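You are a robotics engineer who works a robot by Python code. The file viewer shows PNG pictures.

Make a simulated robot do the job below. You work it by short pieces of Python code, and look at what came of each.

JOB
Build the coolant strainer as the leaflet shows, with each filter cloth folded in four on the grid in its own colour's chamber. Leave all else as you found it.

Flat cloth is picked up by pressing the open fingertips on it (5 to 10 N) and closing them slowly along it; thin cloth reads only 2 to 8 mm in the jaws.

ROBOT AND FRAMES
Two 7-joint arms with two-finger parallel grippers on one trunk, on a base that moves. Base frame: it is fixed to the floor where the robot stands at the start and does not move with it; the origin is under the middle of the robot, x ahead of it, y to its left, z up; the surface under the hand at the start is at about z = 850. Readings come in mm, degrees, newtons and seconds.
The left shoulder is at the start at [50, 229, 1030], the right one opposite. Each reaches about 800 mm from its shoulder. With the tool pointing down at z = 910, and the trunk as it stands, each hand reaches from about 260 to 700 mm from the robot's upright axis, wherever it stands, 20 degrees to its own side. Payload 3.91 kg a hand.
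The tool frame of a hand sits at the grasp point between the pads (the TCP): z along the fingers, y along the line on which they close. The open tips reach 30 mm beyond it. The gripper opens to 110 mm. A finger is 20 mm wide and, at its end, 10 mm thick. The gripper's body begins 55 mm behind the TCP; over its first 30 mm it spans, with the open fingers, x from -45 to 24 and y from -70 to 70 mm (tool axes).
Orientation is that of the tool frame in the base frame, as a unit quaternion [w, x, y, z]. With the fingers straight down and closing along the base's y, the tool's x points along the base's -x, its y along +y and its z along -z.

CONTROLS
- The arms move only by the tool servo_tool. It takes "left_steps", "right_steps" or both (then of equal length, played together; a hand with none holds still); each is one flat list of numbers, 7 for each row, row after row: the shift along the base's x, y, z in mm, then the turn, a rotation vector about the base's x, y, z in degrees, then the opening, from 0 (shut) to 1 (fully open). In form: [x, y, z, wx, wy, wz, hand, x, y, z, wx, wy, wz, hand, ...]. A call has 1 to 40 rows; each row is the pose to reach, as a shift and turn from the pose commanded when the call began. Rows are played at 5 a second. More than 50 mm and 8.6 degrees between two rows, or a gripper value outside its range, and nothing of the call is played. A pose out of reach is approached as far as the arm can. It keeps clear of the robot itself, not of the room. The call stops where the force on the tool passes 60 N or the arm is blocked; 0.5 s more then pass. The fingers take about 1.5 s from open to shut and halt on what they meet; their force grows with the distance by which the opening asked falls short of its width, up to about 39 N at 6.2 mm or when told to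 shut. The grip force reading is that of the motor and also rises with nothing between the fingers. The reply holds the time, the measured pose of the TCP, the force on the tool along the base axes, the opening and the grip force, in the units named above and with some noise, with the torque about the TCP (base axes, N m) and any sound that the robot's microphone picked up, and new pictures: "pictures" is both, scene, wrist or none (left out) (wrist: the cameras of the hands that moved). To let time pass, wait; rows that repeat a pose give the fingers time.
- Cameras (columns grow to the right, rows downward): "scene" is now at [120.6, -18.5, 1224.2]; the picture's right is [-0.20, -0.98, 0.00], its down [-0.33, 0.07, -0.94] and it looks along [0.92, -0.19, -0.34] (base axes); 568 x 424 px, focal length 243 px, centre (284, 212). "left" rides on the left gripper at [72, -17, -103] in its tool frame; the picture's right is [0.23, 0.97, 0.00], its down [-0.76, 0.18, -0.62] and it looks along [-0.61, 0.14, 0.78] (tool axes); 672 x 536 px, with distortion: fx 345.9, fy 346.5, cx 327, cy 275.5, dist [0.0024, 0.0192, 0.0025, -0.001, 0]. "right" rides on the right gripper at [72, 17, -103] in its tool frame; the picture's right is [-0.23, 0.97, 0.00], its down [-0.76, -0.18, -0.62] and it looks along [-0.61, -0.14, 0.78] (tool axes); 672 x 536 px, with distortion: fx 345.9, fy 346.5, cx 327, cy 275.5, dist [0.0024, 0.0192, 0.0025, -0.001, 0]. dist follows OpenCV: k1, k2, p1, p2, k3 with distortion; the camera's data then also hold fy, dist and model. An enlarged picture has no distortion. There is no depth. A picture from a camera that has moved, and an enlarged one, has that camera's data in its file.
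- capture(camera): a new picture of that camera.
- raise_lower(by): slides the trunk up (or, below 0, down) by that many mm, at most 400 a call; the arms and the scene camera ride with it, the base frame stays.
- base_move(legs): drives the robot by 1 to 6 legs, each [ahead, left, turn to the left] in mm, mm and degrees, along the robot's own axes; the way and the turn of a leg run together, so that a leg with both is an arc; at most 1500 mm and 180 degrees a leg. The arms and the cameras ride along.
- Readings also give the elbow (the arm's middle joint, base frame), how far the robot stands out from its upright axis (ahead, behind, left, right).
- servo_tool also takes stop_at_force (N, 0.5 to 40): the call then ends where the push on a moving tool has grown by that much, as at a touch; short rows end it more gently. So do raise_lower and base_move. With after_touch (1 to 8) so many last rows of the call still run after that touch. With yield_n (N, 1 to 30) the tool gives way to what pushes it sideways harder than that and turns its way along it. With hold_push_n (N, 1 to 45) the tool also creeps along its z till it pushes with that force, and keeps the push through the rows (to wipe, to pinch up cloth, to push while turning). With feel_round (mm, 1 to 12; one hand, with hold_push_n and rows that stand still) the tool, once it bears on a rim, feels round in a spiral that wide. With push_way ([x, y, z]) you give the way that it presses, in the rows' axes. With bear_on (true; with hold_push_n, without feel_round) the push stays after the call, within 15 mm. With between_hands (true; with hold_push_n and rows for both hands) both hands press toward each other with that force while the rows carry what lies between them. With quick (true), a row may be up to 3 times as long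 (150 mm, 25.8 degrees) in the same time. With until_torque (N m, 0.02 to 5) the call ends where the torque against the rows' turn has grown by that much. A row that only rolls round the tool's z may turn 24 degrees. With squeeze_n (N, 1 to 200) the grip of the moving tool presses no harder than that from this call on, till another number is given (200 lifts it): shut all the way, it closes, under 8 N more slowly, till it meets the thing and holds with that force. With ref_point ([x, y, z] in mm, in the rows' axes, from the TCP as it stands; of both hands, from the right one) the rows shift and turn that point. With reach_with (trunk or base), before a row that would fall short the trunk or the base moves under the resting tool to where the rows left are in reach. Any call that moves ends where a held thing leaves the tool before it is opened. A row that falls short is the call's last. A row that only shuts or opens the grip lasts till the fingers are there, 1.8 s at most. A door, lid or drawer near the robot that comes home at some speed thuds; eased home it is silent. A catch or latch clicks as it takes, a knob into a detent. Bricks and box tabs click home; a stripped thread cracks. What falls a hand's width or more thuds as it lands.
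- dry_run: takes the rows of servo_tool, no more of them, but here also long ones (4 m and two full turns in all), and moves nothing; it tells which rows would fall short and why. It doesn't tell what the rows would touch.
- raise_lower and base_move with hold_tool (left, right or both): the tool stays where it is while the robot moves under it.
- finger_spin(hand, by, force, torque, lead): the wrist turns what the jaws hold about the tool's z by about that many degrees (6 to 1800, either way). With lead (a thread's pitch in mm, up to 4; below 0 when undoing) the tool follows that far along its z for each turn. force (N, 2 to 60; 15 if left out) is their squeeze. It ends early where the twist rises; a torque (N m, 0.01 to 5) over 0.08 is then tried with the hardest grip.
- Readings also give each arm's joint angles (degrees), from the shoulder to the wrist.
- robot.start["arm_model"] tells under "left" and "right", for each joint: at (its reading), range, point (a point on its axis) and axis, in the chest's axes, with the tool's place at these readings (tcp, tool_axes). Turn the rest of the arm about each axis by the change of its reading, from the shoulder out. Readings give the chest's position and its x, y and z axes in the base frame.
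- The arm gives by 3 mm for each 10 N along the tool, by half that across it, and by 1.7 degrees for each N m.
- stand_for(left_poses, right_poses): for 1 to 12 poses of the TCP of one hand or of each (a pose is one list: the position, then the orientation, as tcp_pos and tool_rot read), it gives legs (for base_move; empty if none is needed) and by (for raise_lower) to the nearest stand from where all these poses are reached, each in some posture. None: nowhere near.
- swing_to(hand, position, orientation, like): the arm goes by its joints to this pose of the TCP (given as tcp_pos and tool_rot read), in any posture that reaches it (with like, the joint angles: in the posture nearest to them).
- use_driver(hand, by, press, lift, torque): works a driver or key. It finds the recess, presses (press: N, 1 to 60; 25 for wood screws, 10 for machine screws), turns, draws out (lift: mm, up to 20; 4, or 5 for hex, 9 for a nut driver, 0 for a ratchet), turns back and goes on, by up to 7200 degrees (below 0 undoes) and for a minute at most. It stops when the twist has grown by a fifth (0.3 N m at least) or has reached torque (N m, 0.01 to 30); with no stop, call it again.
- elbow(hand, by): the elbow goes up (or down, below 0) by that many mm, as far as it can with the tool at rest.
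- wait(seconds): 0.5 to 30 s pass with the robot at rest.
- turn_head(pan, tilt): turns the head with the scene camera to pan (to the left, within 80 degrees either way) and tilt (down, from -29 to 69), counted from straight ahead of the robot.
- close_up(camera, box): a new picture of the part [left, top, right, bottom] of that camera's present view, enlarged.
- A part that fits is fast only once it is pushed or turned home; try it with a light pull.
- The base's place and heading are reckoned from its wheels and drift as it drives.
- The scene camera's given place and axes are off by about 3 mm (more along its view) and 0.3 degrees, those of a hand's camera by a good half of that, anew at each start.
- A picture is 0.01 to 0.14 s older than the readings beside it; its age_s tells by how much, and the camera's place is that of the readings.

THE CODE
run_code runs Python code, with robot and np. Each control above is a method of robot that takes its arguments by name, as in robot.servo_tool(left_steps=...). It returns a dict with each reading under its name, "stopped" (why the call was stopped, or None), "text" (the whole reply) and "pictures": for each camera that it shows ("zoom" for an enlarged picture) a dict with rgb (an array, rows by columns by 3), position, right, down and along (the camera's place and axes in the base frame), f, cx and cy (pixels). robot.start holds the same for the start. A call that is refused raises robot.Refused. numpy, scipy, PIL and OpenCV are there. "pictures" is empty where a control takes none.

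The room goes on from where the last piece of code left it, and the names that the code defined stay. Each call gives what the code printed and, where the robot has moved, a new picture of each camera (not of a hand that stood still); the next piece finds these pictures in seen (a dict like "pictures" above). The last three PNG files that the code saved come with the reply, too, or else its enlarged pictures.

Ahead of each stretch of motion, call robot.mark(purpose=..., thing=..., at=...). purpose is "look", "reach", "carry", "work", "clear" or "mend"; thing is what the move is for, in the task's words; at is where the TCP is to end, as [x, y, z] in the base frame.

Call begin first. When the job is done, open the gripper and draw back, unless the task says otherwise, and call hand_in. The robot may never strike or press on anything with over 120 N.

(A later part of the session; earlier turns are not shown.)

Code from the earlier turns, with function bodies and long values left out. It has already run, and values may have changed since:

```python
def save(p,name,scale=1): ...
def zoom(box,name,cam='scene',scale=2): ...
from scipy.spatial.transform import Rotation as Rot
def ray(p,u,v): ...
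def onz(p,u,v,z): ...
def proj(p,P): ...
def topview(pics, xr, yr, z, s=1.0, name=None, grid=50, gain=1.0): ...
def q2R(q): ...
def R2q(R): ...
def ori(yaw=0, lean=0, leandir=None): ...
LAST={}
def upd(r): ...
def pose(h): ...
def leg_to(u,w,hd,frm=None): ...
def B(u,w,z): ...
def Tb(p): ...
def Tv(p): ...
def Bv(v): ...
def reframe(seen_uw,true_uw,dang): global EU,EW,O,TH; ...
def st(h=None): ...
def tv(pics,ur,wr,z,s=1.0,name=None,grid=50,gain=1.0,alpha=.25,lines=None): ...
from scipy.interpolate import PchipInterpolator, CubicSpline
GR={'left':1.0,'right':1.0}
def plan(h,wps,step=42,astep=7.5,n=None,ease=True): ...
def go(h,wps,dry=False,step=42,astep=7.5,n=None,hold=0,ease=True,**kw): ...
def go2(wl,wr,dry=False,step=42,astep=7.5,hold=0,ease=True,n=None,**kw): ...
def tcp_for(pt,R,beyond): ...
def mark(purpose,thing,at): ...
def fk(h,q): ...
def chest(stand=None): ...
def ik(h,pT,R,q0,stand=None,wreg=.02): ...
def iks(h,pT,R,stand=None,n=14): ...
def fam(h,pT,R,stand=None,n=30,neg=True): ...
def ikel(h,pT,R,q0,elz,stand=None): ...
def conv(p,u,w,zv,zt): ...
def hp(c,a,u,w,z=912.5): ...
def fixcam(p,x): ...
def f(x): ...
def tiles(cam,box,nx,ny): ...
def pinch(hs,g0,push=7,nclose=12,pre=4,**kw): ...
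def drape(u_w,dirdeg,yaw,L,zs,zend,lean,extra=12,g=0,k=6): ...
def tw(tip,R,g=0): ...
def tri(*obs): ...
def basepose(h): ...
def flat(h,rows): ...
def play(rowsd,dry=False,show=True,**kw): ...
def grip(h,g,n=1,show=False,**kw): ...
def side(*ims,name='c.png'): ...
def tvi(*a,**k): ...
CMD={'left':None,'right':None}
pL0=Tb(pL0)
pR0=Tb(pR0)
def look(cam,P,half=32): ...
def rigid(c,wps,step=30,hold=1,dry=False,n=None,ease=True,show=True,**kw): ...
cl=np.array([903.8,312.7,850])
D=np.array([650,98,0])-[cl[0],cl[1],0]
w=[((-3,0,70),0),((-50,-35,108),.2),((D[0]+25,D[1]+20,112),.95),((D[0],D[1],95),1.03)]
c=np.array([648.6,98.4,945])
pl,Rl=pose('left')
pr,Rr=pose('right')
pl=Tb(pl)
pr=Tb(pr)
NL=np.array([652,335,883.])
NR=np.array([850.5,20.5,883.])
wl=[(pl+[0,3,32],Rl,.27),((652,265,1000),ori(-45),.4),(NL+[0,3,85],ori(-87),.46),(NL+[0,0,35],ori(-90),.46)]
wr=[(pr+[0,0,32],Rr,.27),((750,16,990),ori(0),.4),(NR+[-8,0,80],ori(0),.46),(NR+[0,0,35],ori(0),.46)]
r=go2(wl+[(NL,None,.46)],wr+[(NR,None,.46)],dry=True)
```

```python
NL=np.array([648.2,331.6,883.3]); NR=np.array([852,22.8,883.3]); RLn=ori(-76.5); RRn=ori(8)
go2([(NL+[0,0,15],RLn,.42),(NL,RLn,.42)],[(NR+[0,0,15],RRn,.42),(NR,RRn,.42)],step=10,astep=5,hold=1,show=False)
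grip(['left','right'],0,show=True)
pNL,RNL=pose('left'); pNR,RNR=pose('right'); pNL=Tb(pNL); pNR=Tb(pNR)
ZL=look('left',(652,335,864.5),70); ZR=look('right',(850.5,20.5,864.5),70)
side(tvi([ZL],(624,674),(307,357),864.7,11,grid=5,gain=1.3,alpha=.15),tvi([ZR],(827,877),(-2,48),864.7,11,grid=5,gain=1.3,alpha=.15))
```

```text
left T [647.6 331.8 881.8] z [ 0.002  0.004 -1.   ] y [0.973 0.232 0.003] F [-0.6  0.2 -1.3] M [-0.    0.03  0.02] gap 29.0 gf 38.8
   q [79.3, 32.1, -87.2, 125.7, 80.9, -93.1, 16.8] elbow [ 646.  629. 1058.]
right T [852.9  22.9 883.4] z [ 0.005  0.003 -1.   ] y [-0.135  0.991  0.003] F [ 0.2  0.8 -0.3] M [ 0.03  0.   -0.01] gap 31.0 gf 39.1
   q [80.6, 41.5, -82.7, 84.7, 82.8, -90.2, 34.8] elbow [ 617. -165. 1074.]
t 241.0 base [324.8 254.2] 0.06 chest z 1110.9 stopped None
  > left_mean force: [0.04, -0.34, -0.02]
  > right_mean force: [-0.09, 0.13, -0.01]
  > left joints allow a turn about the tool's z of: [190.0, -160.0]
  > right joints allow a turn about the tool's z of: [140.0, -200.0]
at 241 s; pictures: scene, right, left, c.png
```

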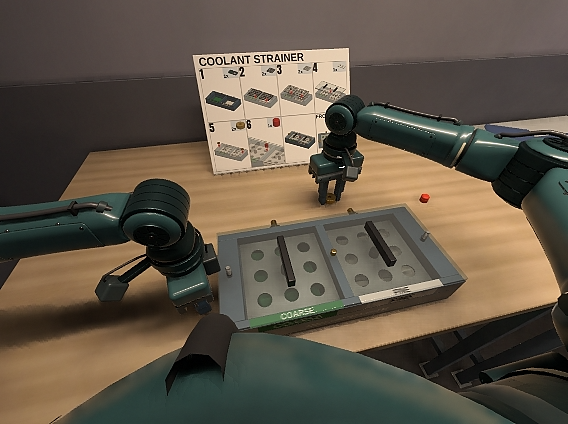

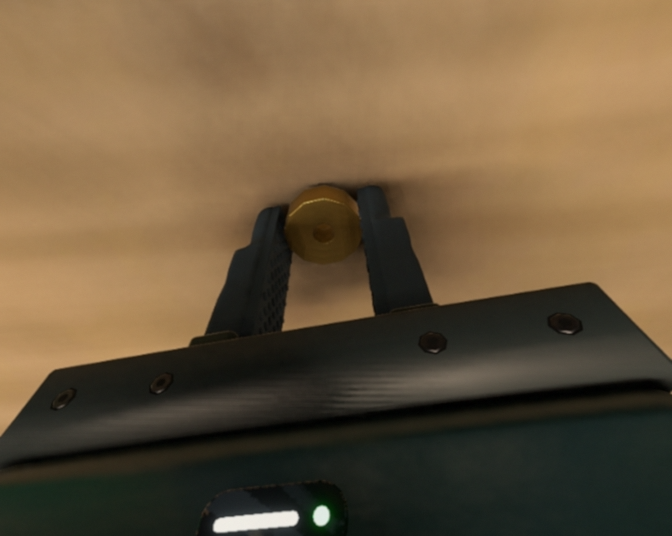

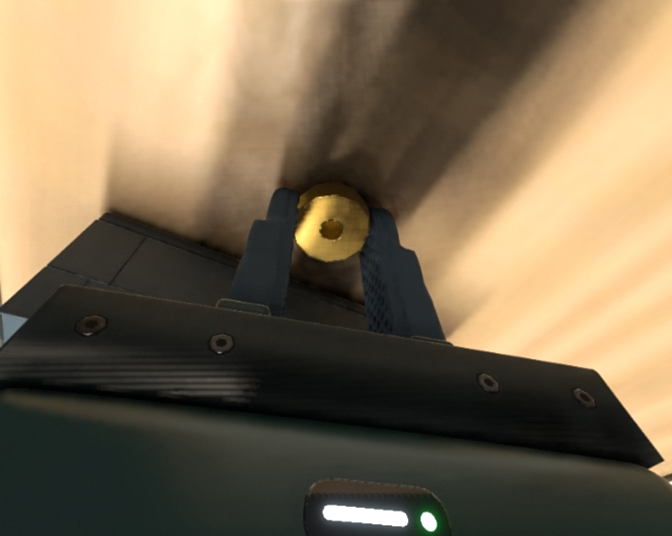

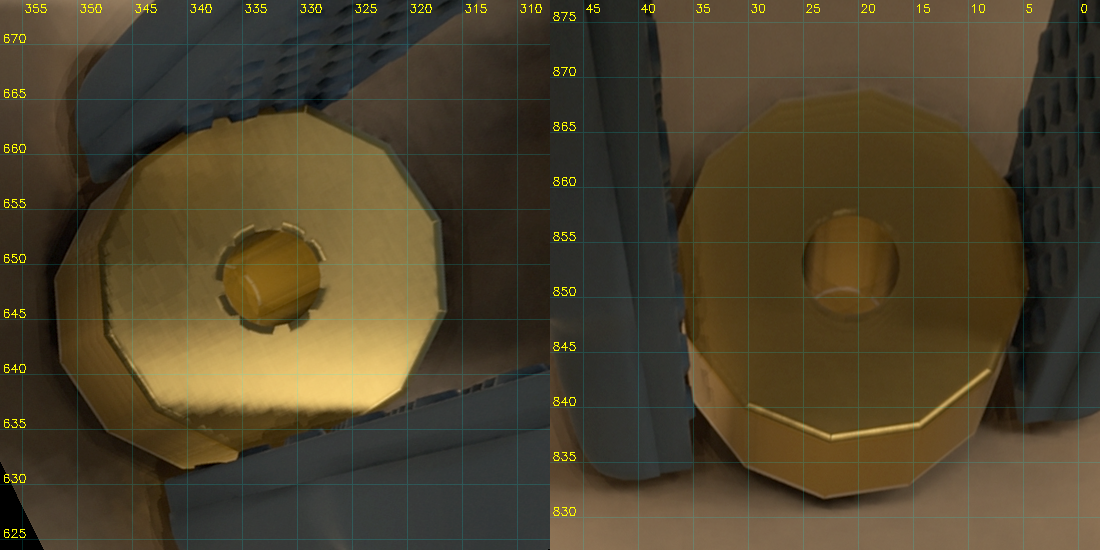

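```python
SL=np.array([649.7,273.5]); SR=np.array([648.3,-79.2])
RLs=ori(-76.5); RRs=ori(30)
zl=pNL[2]+89; zr=pNR[2]+89   # nut's foot level with the stud's tip
wl=[(pNL+[0,0,70],RLs,0),((649,322,zl+30),RLs,0),((SL[0],SL[1],zl+42),RLs,0)]
wr=[(pNR+[-5,-3,65],RRn,0),((770,-25,zr+42),ori(18),0),((SR[0],SR[1],zr+42),RRs,0)]
r=go2(wl,wr,dry=True)
if 'every row' in r['text']:
    mark('carry','nuts',(SL[0],SL[1],zl))
    go2(wl,wr,step=28,hold=2)
    ZL=look('left',(SL[0],SL[1],935),50); ZR=look('right',(SR[0],SR[1],935),50)
    side(tvi([ZL],(630,670),(254,294),938.8,13,grid=5,gain=1.3,alpha=.15),tvi([ZR],(630,670),(-99,-59),938.8,13,grid=5,gain=1.3,alpha=.15))
    side(tvi([ZL],(630,670),(254,294),922,13,grid=5,gain=1.3,alpha=.15),tvi([ZR],(630,670),(-99,-59),922,13,grid=5,gain=1.3,alpha=.15),name='d.png')
```

```text
DRY every row is in reach
left T [ 648.5  271.6 1013.8] z [ 0.002  0.004 -1.   ] y [0.973 0.232 0.003] F [-0.6  0.2 -0.7] M [-0.02 -0.02  0.03] gap 29.0 gf 39.4
   q [97.7, 19.5, -79.1, 115.8, 102.6, -99.0, 21.6] elbow [ 672.  568. 1151.]
right T [ 647.2  -79.1 1013.2] z [ 0.001 -0.002 -1.   ] y [-0.496  0.868 -0.002] F [-0.2  0.2 -1.2] M [ 0.02 -0.02 -0.01] gap 30.8 gf 38.8
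   q [92.2, 81.5, -72.2, 127.5, 102.6, -105.6, 18.0] elbow [ 439. -279. 1119.]
t 244.1 base [324.8 254.2] 0.06 chest z 1109.3 stopped None
  > left_mean force: [0.12, -0.12, -0.61]
  > right_mean force: [-0.58, -0.06, -0.55]
  > left joints allow a turn about the tool's z of: [190.0, -190.0]
  > right joints allow a turn about the tool's z of: [150.0, -190.0]
at 244 s; pictures: scene, right, left, c.png, d.png
```

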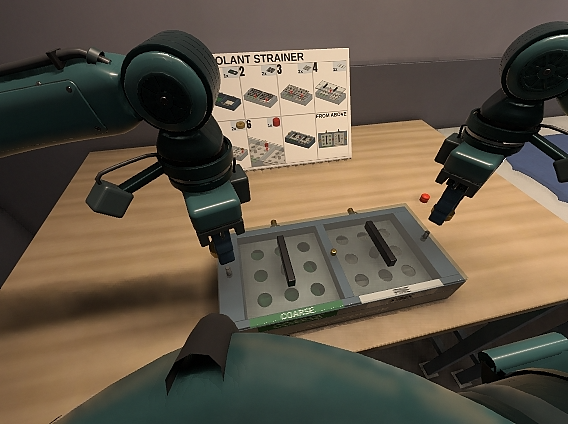

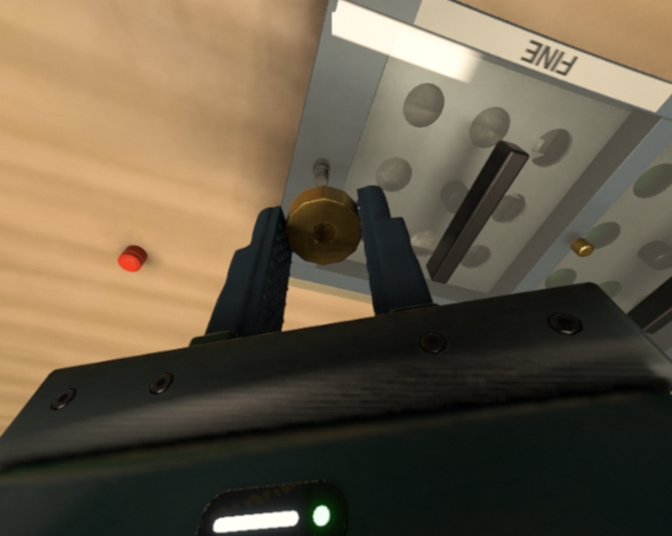

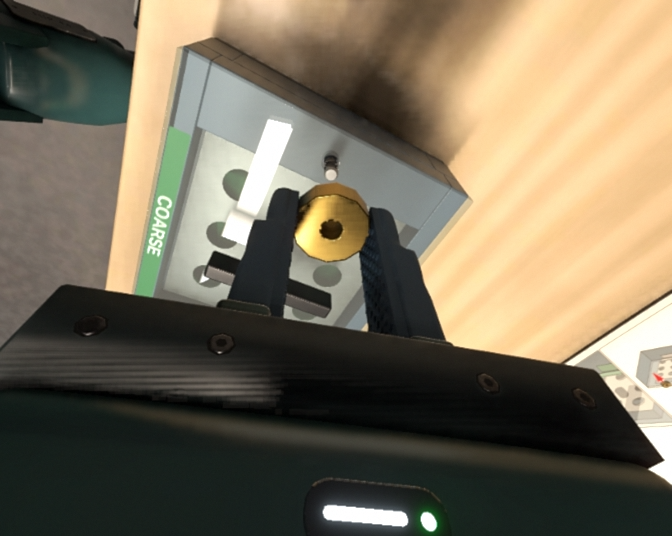

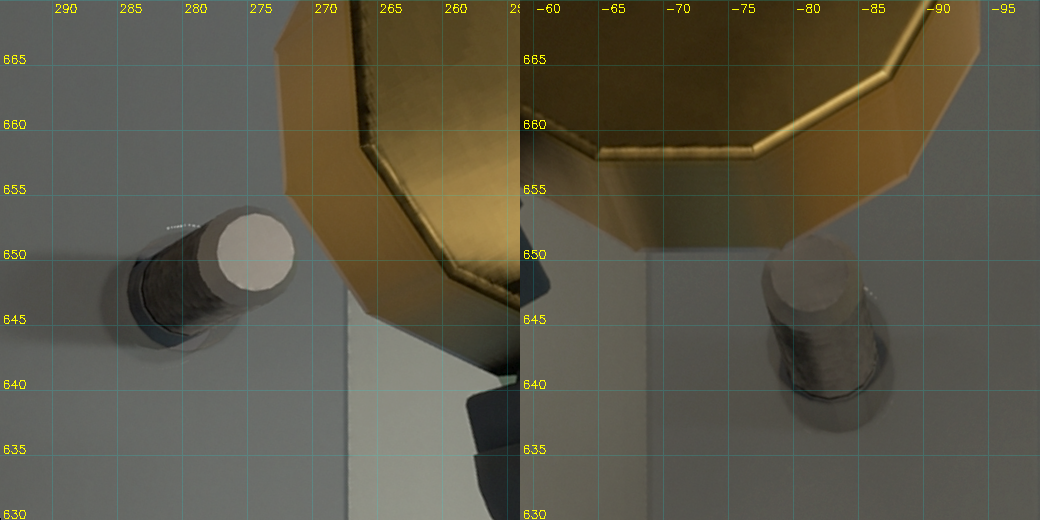

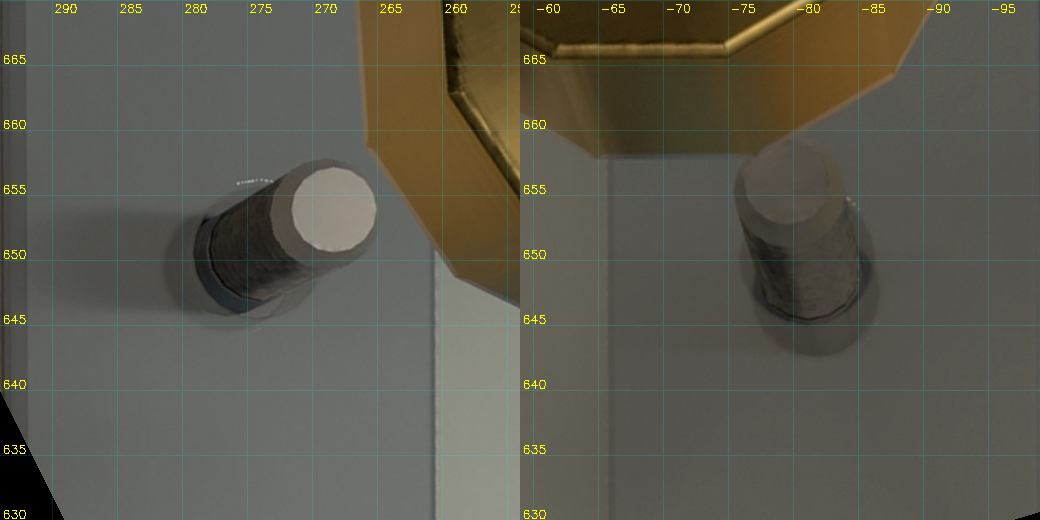

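```python
SL=np.array([649.5,274.0]); SR=np.array([648.3,-79.15])
go2([((SL[0],SL[1],zl+18),RLs,0),((SL[0],SL[1],zl+4),RLs,0)],[((SR[0],SR[1],zr+18),RRs,0),((SR[0],SR[1],zr+4),RRs,0)],step=10,hold=1)
go('left',[((SL[0],SL[1],zl-7),RLs,0)],step=1.5,ease=False,stop_at_force=4)
print('depth',zl-pose('left')[0][2])
zoom([195,235,265,290],'s.png');
```

```text
left T [650.4 273.5 975.7] z [ 0.002  0.004 -1.   ] y [0.973 0.232 0.003] F [ 0.4  0.4 -1.2] M [-0.01 -0.    0.  ] gap 29.0 gf 39.0
   q [93.7, 20.3, -82.7, 117.9, 97.1, -96.1, 21.8] elbow [ 671.  572. 1130.]
right T [649.1 -79.4 975.4] z [-0.001 -0.003 -1.   ] y [-0.503  0.865 -0.002] F [-0.4 -1.1 -0.5] M [ 0.06 -0.01  0.04] gap 30.8 gf 39.5
   q [87.3, 82.7, -75.0, 129.1, 97.5, -99.9, 16.6] elbow [ 434. -283. 1113.]
t 245.8 base [324.8 254.2] 0.06 chest z 1109.3 stopped None
  > left joints allow a turn about the tool's z of: [190.0, -150.0]
  > right joints allow a turn about the tool's z of: [150.0, -180.0]
left T [648.9 272.4 963.6] z [ 0.005  0.002 -1.   ] y [0.972 0.233 0.006] F [ 2.2 -1.6 -0.6] M [-0.05 -0.08  0.03] gap 29.0 gf 39.2
   q [92.6, 20.2, -83.8, 118.4, 95.2, -95.1, 22.2] elbow [ 672.  570. 1123.]
t 247.7 base [324.8 254.2] 0.06 chest z 1109.3 stopped None
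  > left joints allow a turn about the tool's z of: [190.0, -150.0]
depth 7.199999999999932
at 248 s; pictures: scene, right, left, s.png
```

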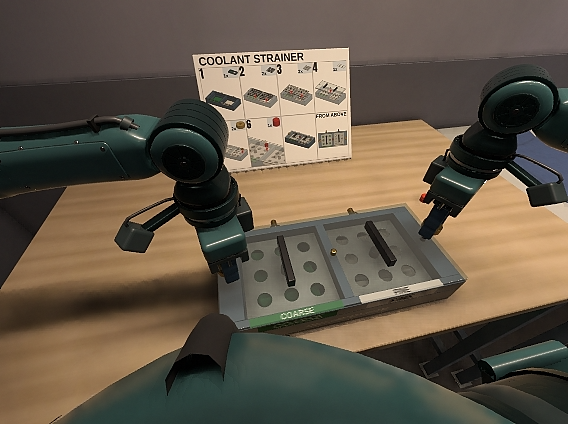

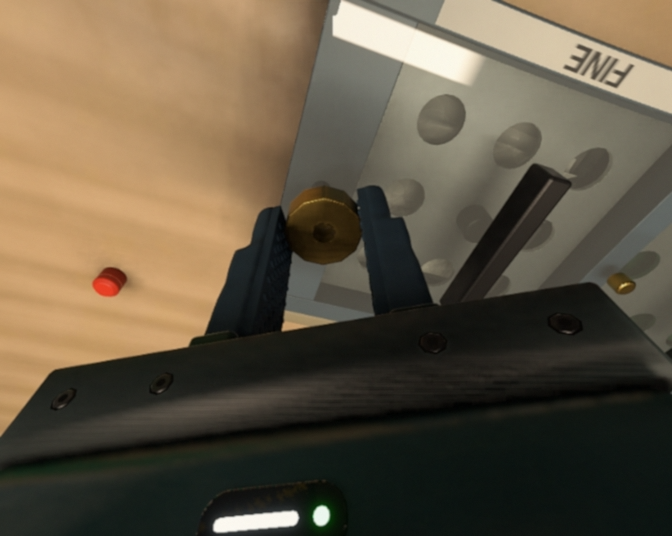

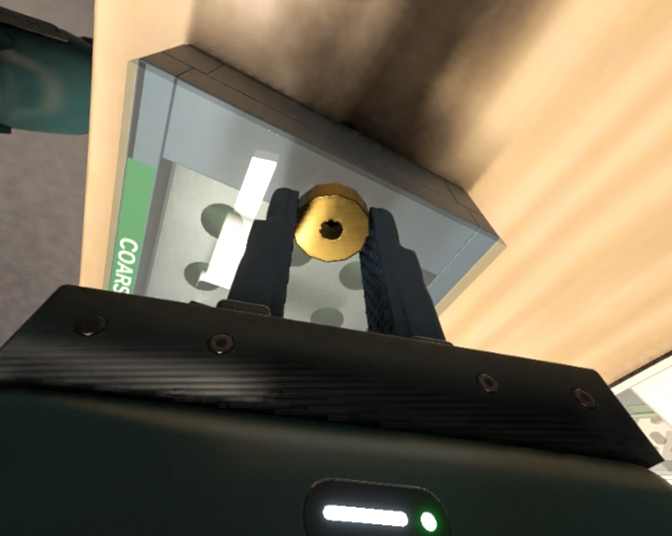

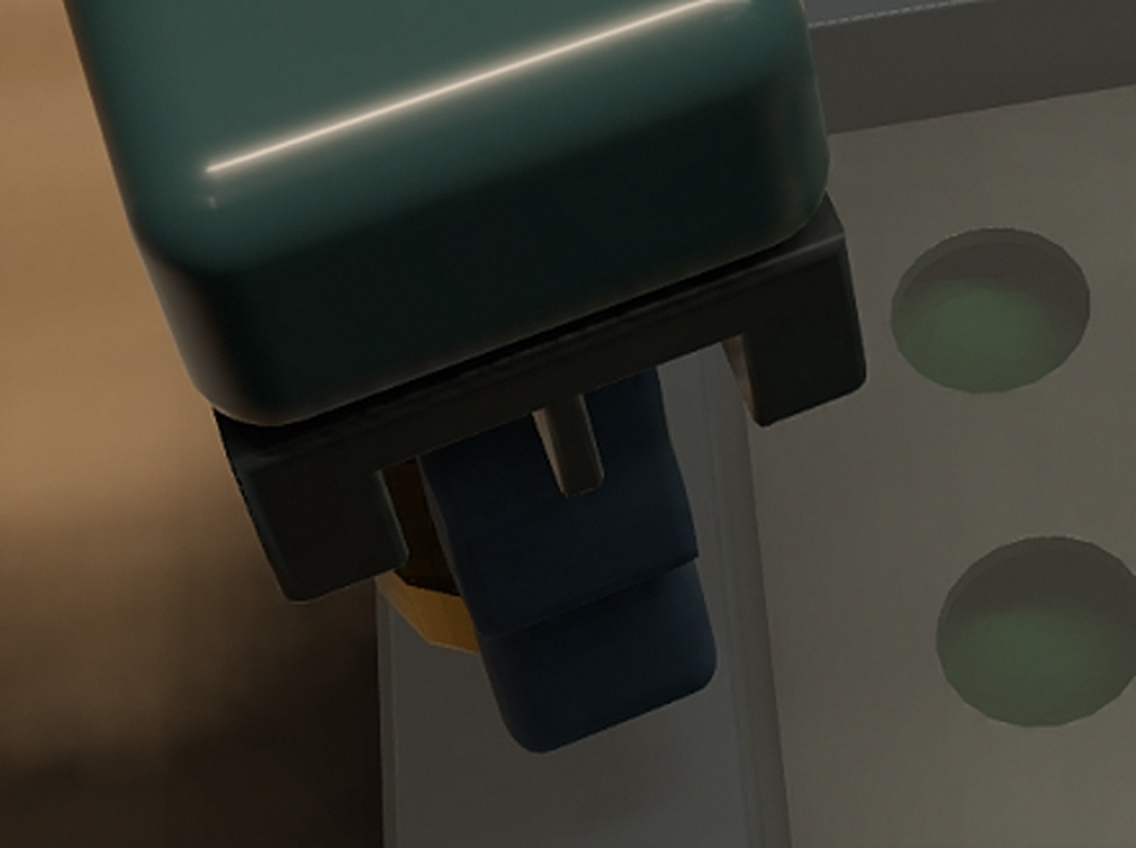

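```python
p=Tb(pose('left')[0])
go('left',[((649.6,273.0,zl-16),RLs,0)],step=1.2,ease=False,stop_at_force=4)
print('depth',zl-pose('left')[0][2])
zoom([250,160,410,288],'z.png',cam='left',scale=1.2);
```

```text
left T [649.5 273.5 960.4] z [ 0.007  0.001 -1.   ] y [0.973 0.23  0.007] F [ 4.  -1.7  0.2] M [0.03 0.01 0.  ] gap 29.2 gf 39.2
   q [92.2, 20.1, -84.2, 118.4, 94.5, -94.9, 22.2] elbow [ 676.  572. 1123.]
t 249.4 base [324.8 254.2] 0.06 chest z 1109.3 stopped stopped in row 6 (left hand): the force on the tool changed by as much as was asked; the commanded pose now lies on the row's line, as far along as the tool got
  > left joints allow a turn about the tool's z of: [190.0, -150.0]
  > stopped in row 6 (left hand): the force on the tool changed by as much as was asked; the commanded pose now lies on the row's line, as far along as the tool got
depth 10.399999999999977
at 249 s; pictures: scene, left, z.png
```

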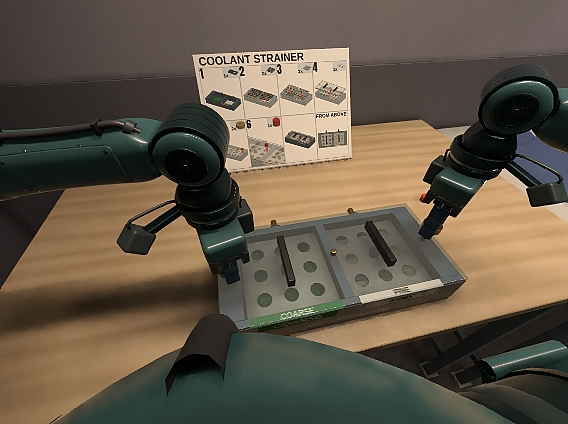

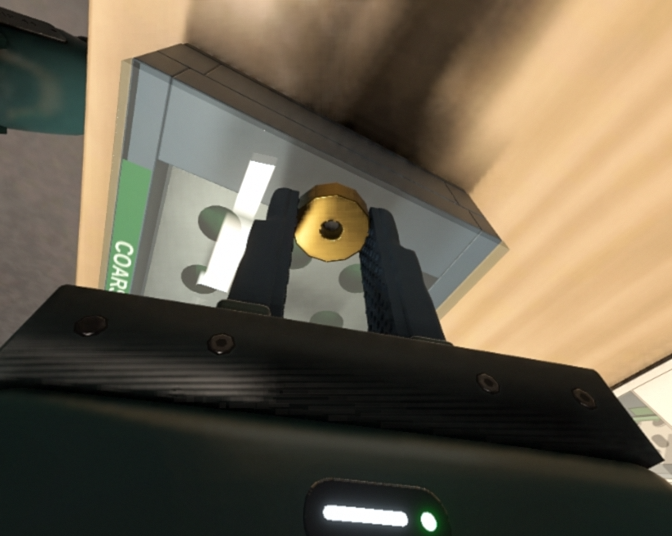

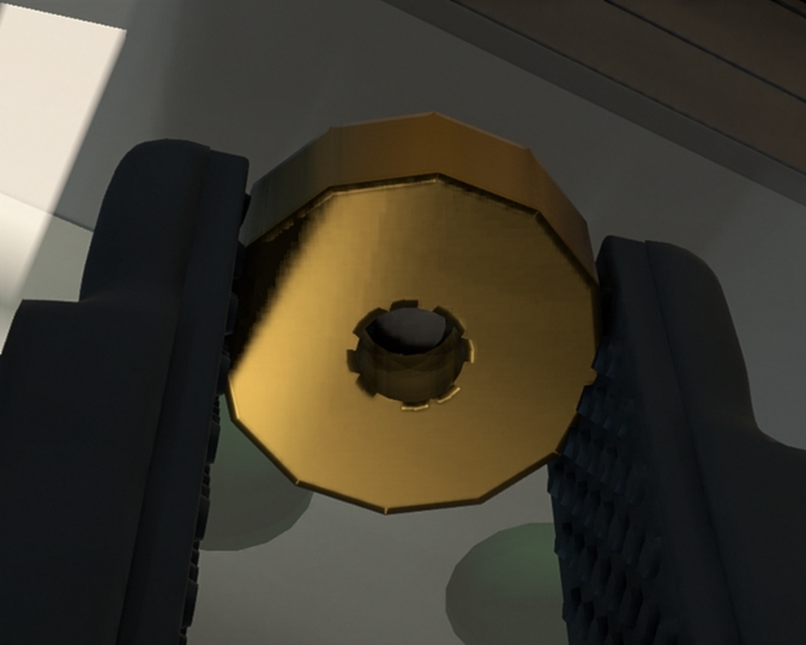

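```python
mark('work','left nut',(SL[0],SL[1],955))
d=Bv([.7,-.25,0]); rows=[]
for a in [0,0,0,-10,-30,-50,-70,-90,-110,-130,-145,-150,-150]: rows+=[d[0],d[1],0,0,0,a,0]
upd(robot.servo_tool(left_steps=[float(x) for x in rows],hold_push_n=4)); CMD['left']=None; st('left')
print('depth',zl-pose('left')[0][2])
zoom([250,160,410,288],'z.png',cam='left',scale=1.2);
```

```text
left T [647.7 276.  959.8] z [-0.005  0.003 -1.   ] y [-0.726 -0.688  0.002] F [-0.8  5.5  3.2] M [-0.02  0.13  0.05] gap 29.2 gf 39.8
   q [87.4, 19.9, -79.8, 118.5, 92.6, -99.6, -127.8] elbow [ 677.  568. 1098.]
t 252.4 base [324.8 254.2] 0.06 chest z 1109.3 stopped None
  > left joints allow a turn about the tool's z of: [40.0, -300.0]
depth 11.0
at 252 s; pictures: scene, left, z.png
```

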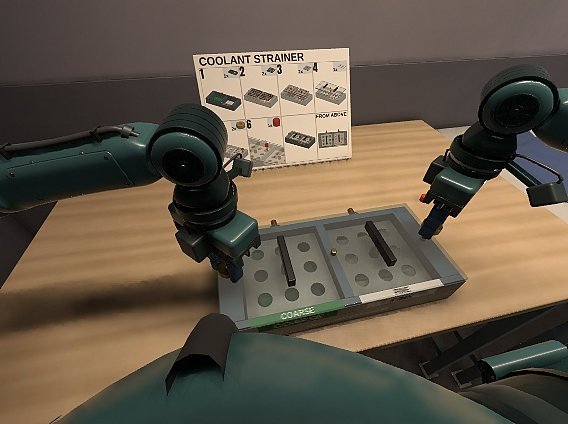

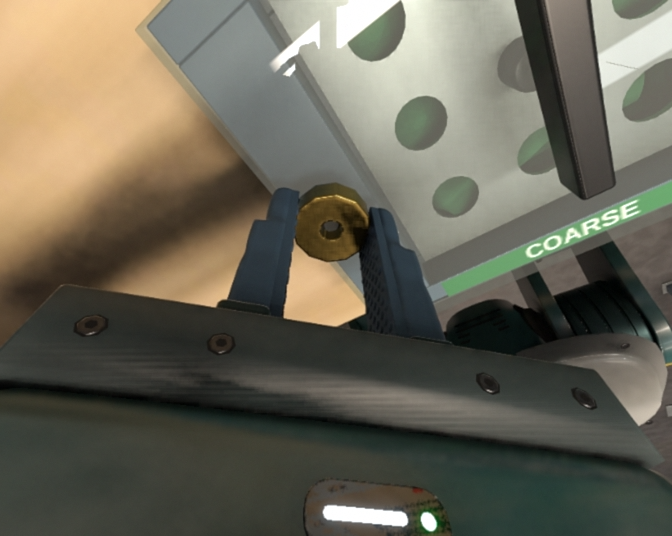

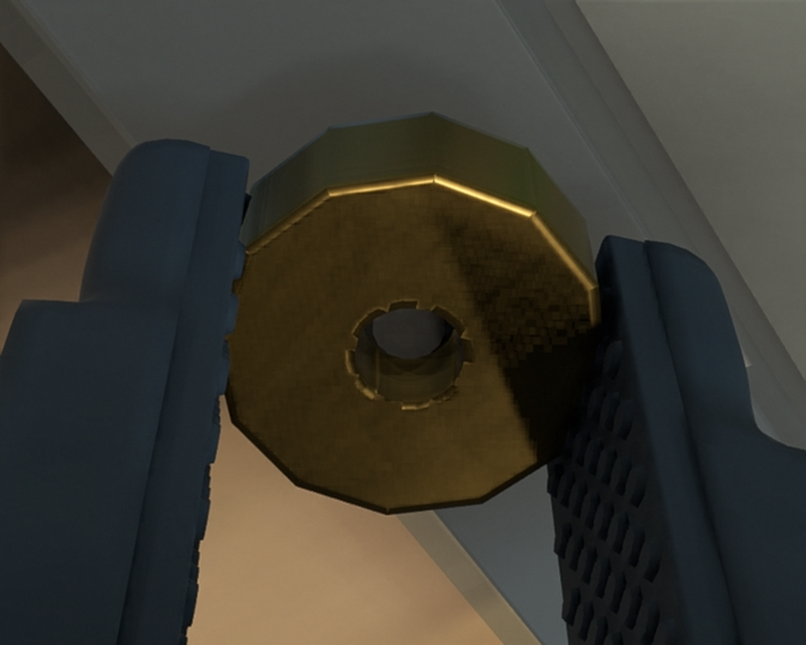

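```python
def rollback(h,deg,shift,g=.345):
    grip(h,g)
    d=Bv(shift); n=int(np.ceil(abs(deg)/23)); rows=[]
    first=[0,0,0,0,0,0,g]
    r=[d[0],d[1],d[2],0,0,0,g]
    for a in np.linspace(0,deg,n+1)[1:]: r+=[d[0],d[1],d[2],0,0,a,g]
    upd(robot.servo_tool(**{h+'_steps':[float(x) for x in r]})); CMD[h]=None; st(h)
rollback('left',170,[-1,1.1,1.0])
r=upd(robot.finger_spin(hand='left',by=1800,lead=1.25,force=15,torque=.5)); st('left')
print('depth',zl-pose('left')[0][2])
```

```text
left T [648.4 274.2 958.4] z [ 0.003  0.003 -1.   ] y [0.834 0.552 0.004] F [ 0.2  0.4 -0.5] M [-0.04  0.04  0.02] gap 37.9 gf 0.1
   q [89.7, 20.2, -82.5, 118.8, 93.2, -96.9, 42.5] elbow [ 675.  572. 1113.]
t 255.6 base [324.8 254.2] 0.06 chest z 1111.6 stopped None
  > left joints allow a turn about the tool's z of: [210.0, -130.0]
left T [649.4 273.4 954.7] z [ 0.001 -0.013 -1.   ] y [-0.92  -0.391  0.005] F [-0.3 -0.2  0.2] M [-0.03 -0.01  0.01] gap 47.3 gf 0.1
   q [79.6, 19.0, -73.7, 119.0, 87.3, -105.2, -148.6] elbow [ 671.  564. 1061.]
t 316.1 base [324.8 254.2] 0.06 chest z 1111.6 stopped None
  > left_mean force: [-0.14, 0.16, -0.18]
  > right_mean force: [0.03, -0.1, -0.44]
  > fingers rolled: 1090.0
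  > strokes: 7
depth 16.09999999999991
at 316 s; pictures: scene, left
```

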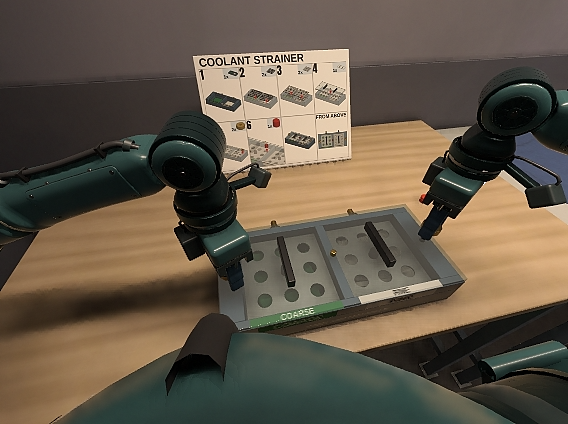

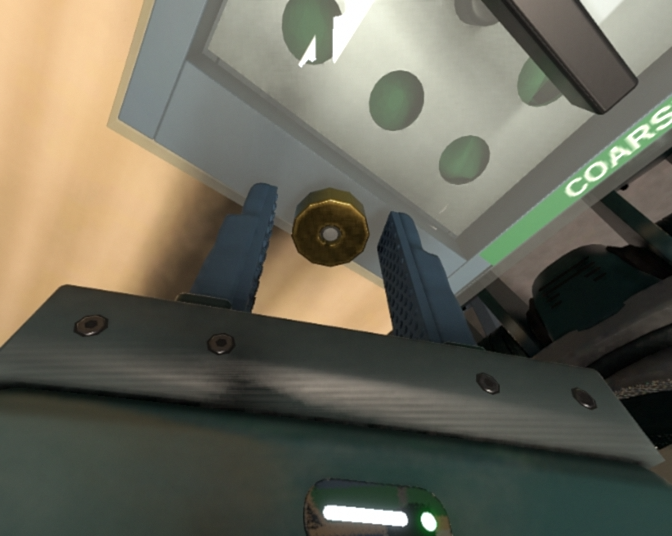

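```python
print(LAST['text'].split('head pan')[1])
print([k for k in LAST if 'left' not in k and 'right' not in k])
print(r.keys())
zoom([250,160,410,288],'z.png',cam='left',scale=1.2);
zoom([195,235,265,290],'s.png');
```

```text
, tilt: [-11.9, 44.9]
fingers rolled: 1090.0
strokes: 7
['stopped', 'text', 'time', 'robot x, y, heading', 'stands out', 'chest position', 'chest axes', 'head pan, tilt', 'arm_model', 'cut short', 'fingers rolled', 'strokes']
dict_keys(['stopped', 'text', 'time', 'left_tcp_pos', 'left_tool_rot', 'left_force', 'left_mean force', 'left_moment', 'left_finger_gap', 'left_grip_force', 'left_joint angles', 'left_elbow', 'right_tcp_pos', 'right_tool_rot', 'right_force', 'right_mean force', 'right_moment', 'right_finger_gap', 'right_grip_force', 'right_joint angles', 'right_elbow', 'trunk travel left (down, up)', 'robot x, y, heading', 'stands out', 'chest position', 'chest axes', 'head pan, tilt', 'fingers rolled', 'strokes', 'pictures'])
at 316 s; pictures: z.png, s.png
```

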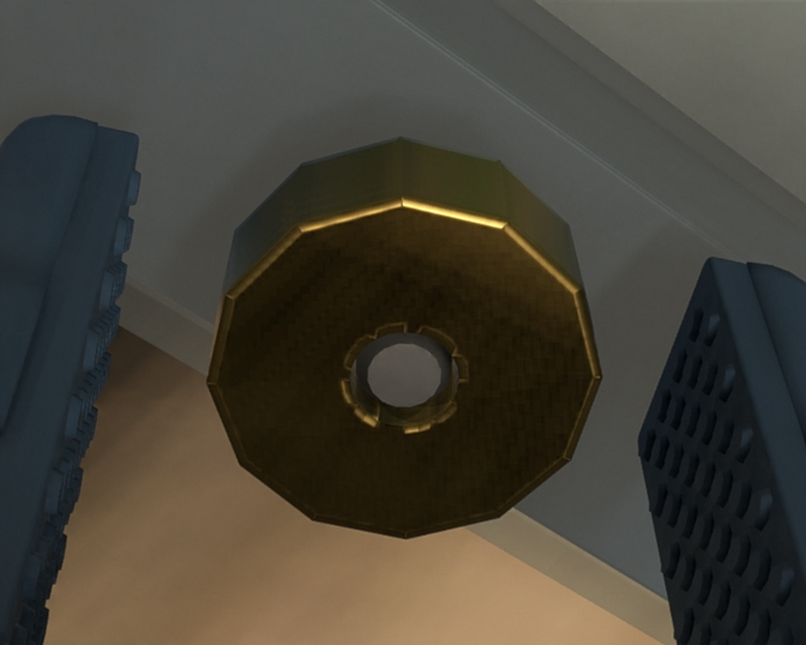

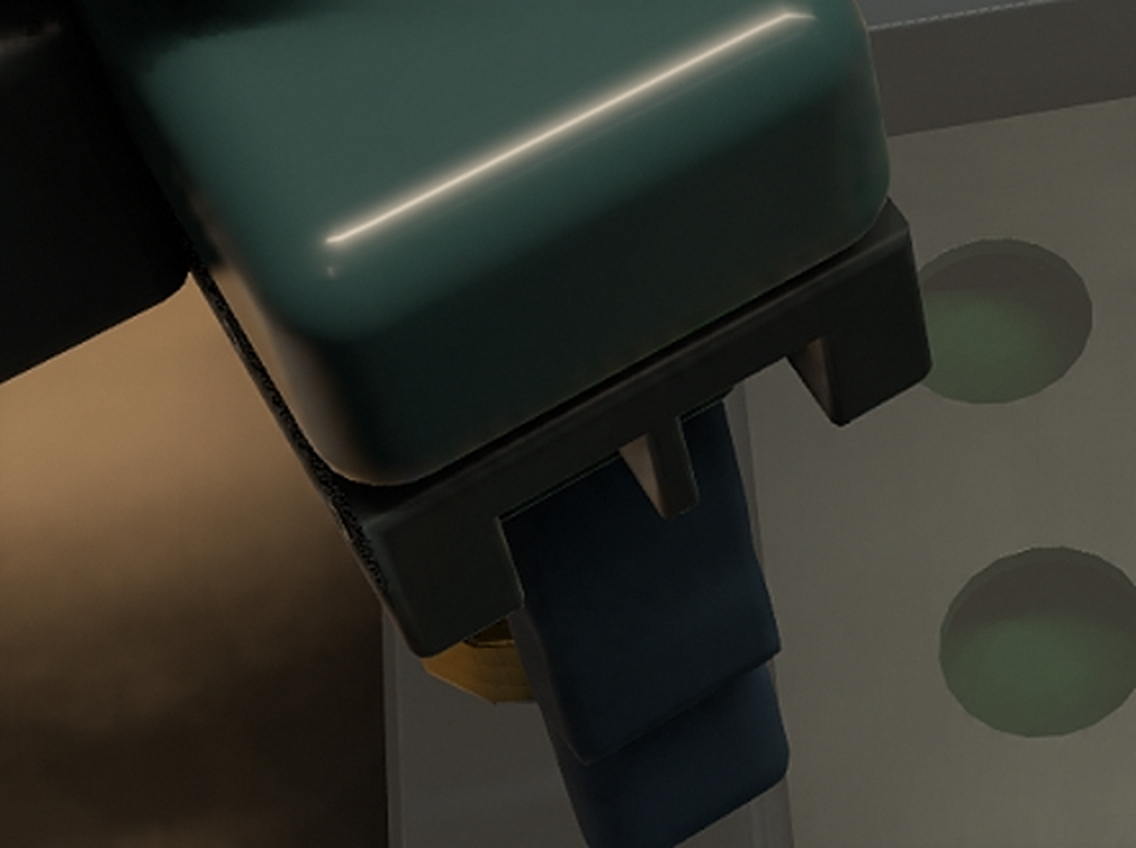

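```python
d=[0,0,2.5]; rr=[]
for a in np.linspace(0,180,9)[1:]: rr+=[0,0,2.5,0,0,a,.38]
upd(robot.servo_tool(left_steps=[float(x) for x in rr])); st('left')
r=upd(robot.finger_spin(hand='left',by=1000,lead=1.25,force=15,torque=.5)); st('left')
print('depth',zl-pose('left')[0][2])
zoom([250,160,410,288],'z.png',cam='left',scale=1.2);
```

```text
Traceback (most recent call last):
  File "code89", line 3, in <module>
    upd(robot.servo_tool(left_steps=[float(x) for x in rr])); st('left')
        ~~~~~~~~~~~~~~~~^^^^^^^^^^^^^^^^^^^^^^^^^^^^^^^^^^^
Refused: row 1 steps farther than a row can; nothing moved
at 316 s; pictures: scene
```

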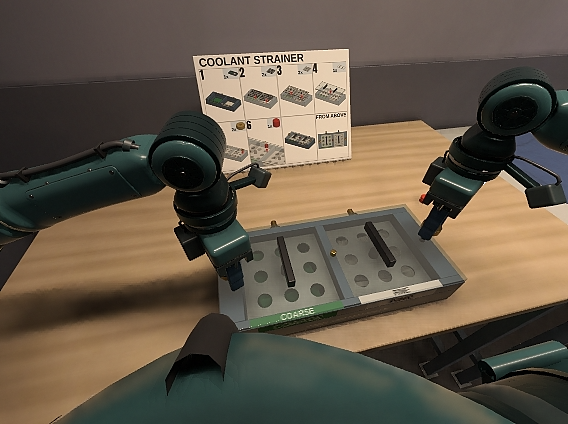

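```python
rr=[0,0,2.5,0,0,6,.38]
for a in np.linspace(6,180,9)[1:]: rr+=[0,0,2.5,0,0,a,.38]
upd(robot.servo_tool(left_steps=[float(x) for x in rr])); st('left')
r=upd(robot.finger_spin(hand='left',by=1000,lead=1.25,force=15,torque=.5)); st('left')
print('depth',zl-pose('left')[0][2])
zoom([250,160,410,288],'z.png',cam='left',scale=1.2);
```

```text
left T [649.1 275.3 956.7] z [ 0.004  0.014 -1.   ] y [0.92  0.393 0.009] F [0.  0.  0.3] M [-0.01 -0.01  0.02] gap 41.7 gf 0.1
   q [87.0, 19.8, -80.4, 118.6, 91.6, -99.6, 31.9] elbow [ 675.  569. 1101.]
t 318.4 base [324.8 254.2] 0.06 chest z 1112.0 stopped None
  > left joints allow a turn about the tool's z of: [200.0, -140.0]
left T [649.5 273.6 955.7] z [ 0.006  0.001 -1.   ] y [ 0.511 -0.859  0.003] F [ 1.3 -0.3 -0.1] M [ 0.02  0.01 -0.01] gap 47.1 gf 0.1
   q [82.1, 18.9, -75.9, 118.7, 88.6, -103.8, -50.4] elbow [ 674.  565. 1074.]
t 344.8 base [324.8 254.2] 0.06 chest z 1112.1 stopped the twist at the wrist rose to the torque asked for
  > left_mean force: [-0.12, 0.0, -0.12]
  > right_mean force: [0.0, 0.34, -0.78]
  > fingers rolled: 256.0
  > strokes: 4
  > stopped: the twist at the wrist rose to the torque asked for
depth 15.099999999999909
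at 345 s; pictures: scene, left, z.png
```

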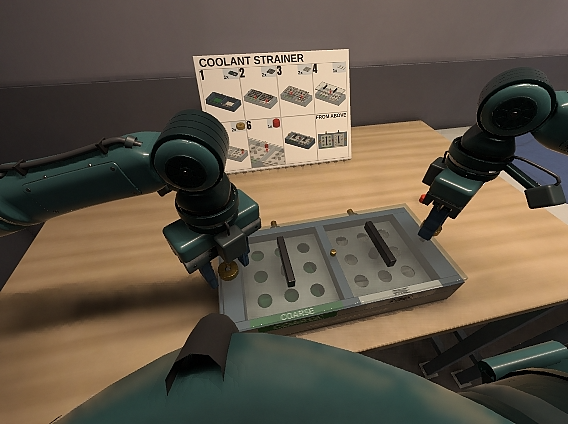

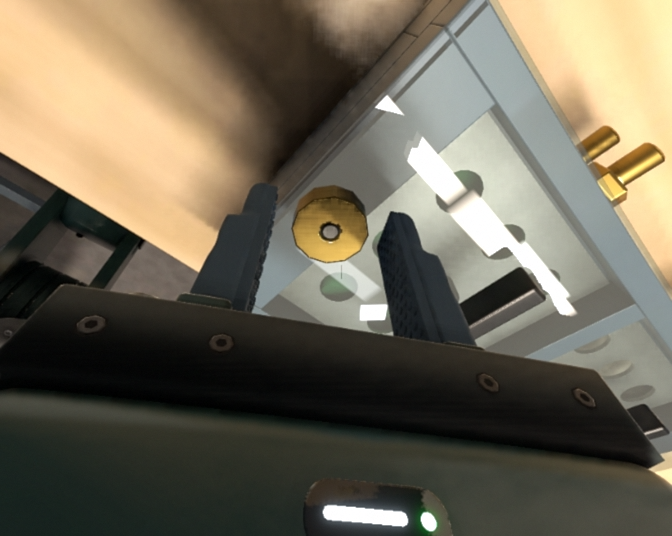

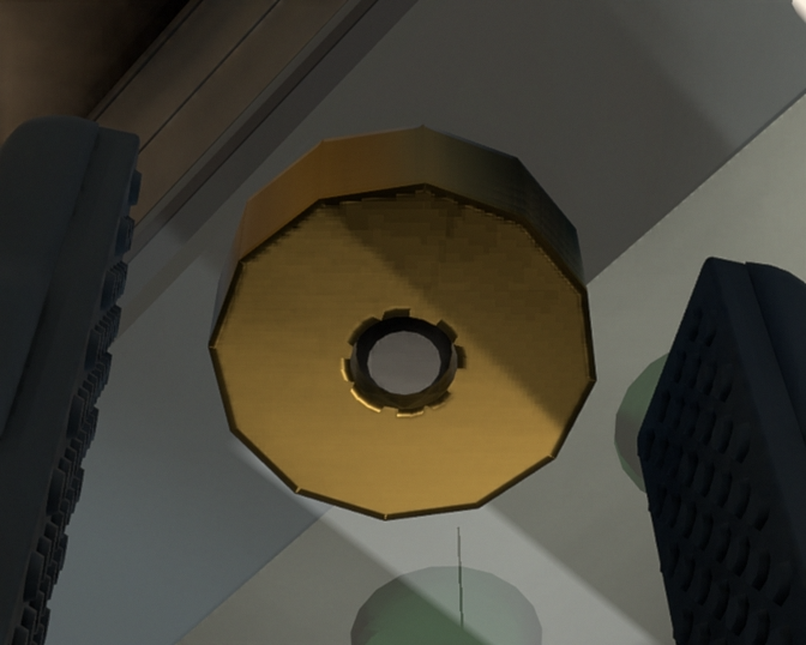

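```python
p,R=pose('left'); p=Tb(p); GR['left']=.43; CMD['left']=None
mark('clear','left nut',(620,470,1010))
go('left',[(p+[0,2,35],R,.45),((620,470,1010),ori(-85),.6)],step=32,show=False)
zoom([205,250,255,290],'s.png')
mark('carry','right nut',(SR[0],SR[1],zr-10))
go('right',[((SR[0],SR[1],zr-14),RRs,0)],step=1.5,ease=False,stop_at_force=5)
print('depth',zr-pose('right')[0][2])
zoom([245,165,405,293],'z.png',cam='right',scale=1.2);
```

```text
right T [649.1 -78.9 970.8] z [-0.001 -0.003 -1.   ] y [-0.503  0.865 -0.002] F [0.1 0.4 0.5] M [ 0.    0.02 -0.01] gap 30.8 gf 39.6
   q [86.0, 83.0, -75.8, 129.4, 96.1, -98.3, 16.4] elbow [ 434. -281. 1115.]
t 349.3 base [324.8 254.2] 0.06 chest z 1113.2 stopped stopped in row 6 (right hand): the force on the tool changed by as much as was asked; the commanded pose now lies on the row's line, as far along as the tool got
  > right joints allow a turn about the tool's z of: [150.0, -180.0]
  > stopped in row 6 (right hand): the force on the tool changed by as much as was asked; the commanded pose now lies on the row's line, as far along as the tool got
depth 1.6000000000000227
at 349 s; pictures: scene, right, left, s.png, z.png
```

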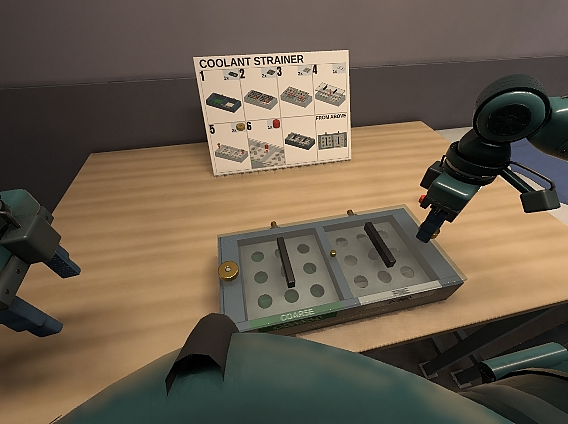

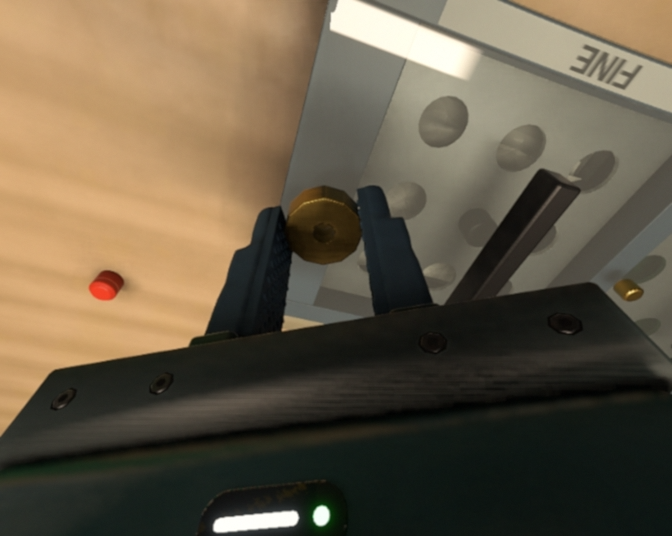

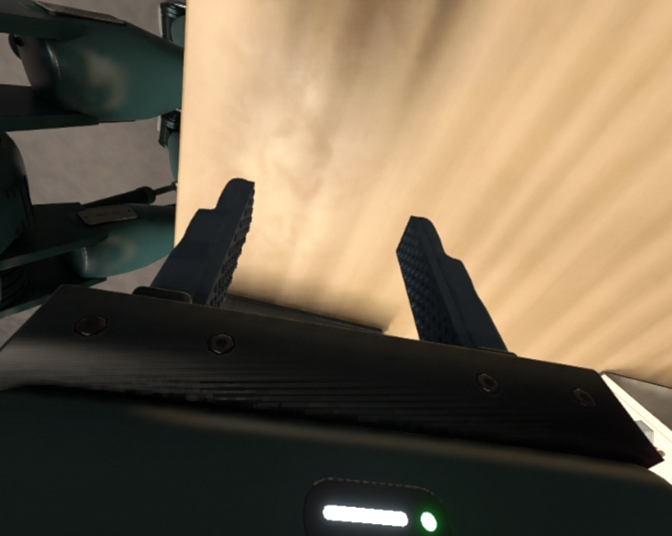

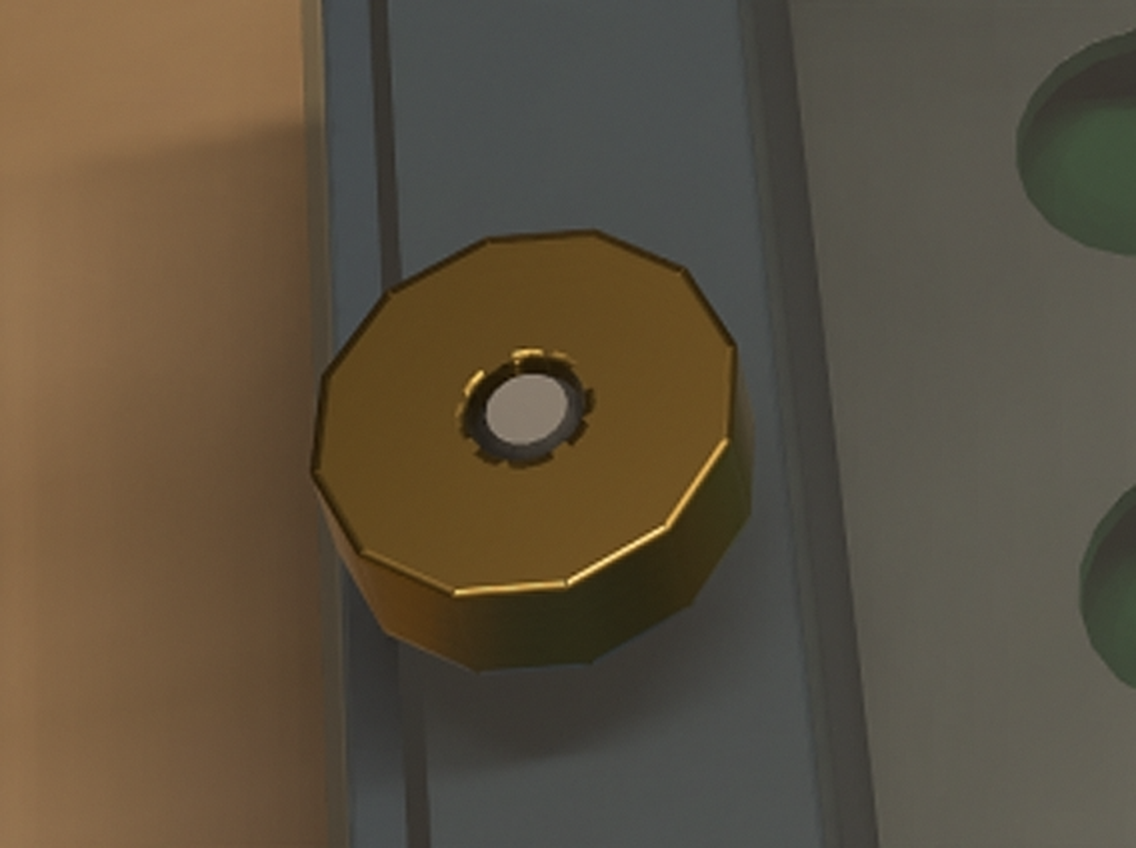

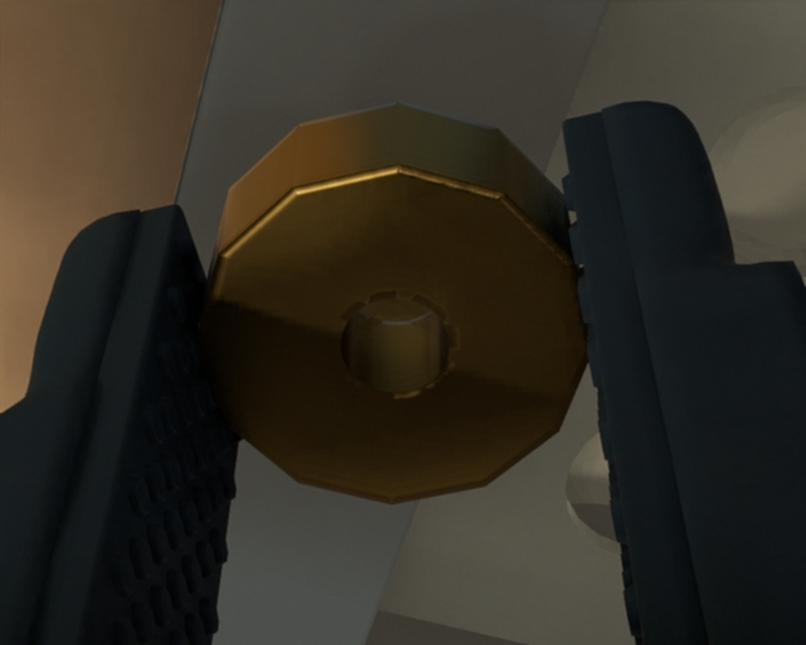

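```python
mark('work','right nut',(SR[0],SR[1],zr-10))
upd(robot.servo_tool(right_steps=[0,0,0,0,0,0,0]*4,hold_push_n=5,feel_round=3)); CMD['right']=None; st('right')
print('depth',zr-pose('right')[0][2])
zoom([245,165,405,293],'z.png',cam='right',scale=1.2);
```

```text
right T [649.7 -79.5 959.9] z [-0.006 -0.001 -1.   ] y [-0.504  0.864  0.003] F [-0.4  0.2  0.5] M [ 0.01 -0.01  0.01] gap 30.8 gf 39.0
   q [84.2, 83.2, -76.3, 129.2, 94.7, -96.8, 15.8] elbow [ 429. -278. 1112.]
t 354.1 base [324.8 254.2] 0.06 chest z 1113.1 stopped stopped in row 4 (right hand): it sank and bears again, or is held from two sides; the commanded pose is now the measured one
  > left_mean force: [-0.04, -0.05, 0.16]
  > right_mean force: [-0.43, 0.12, 2.84]
  > right joints allow a turn about the tool's z of: [150.0, -180.0]
  > the right tool went since the first touch: [0.5, -1.9, -10.9]
  > stopped in row 4 (right hand): it sank and bears again, or is held from two sides; the commanded pose is now the measured one
depth 12.5
at 354 s; pictures: scene, right, z.png
```

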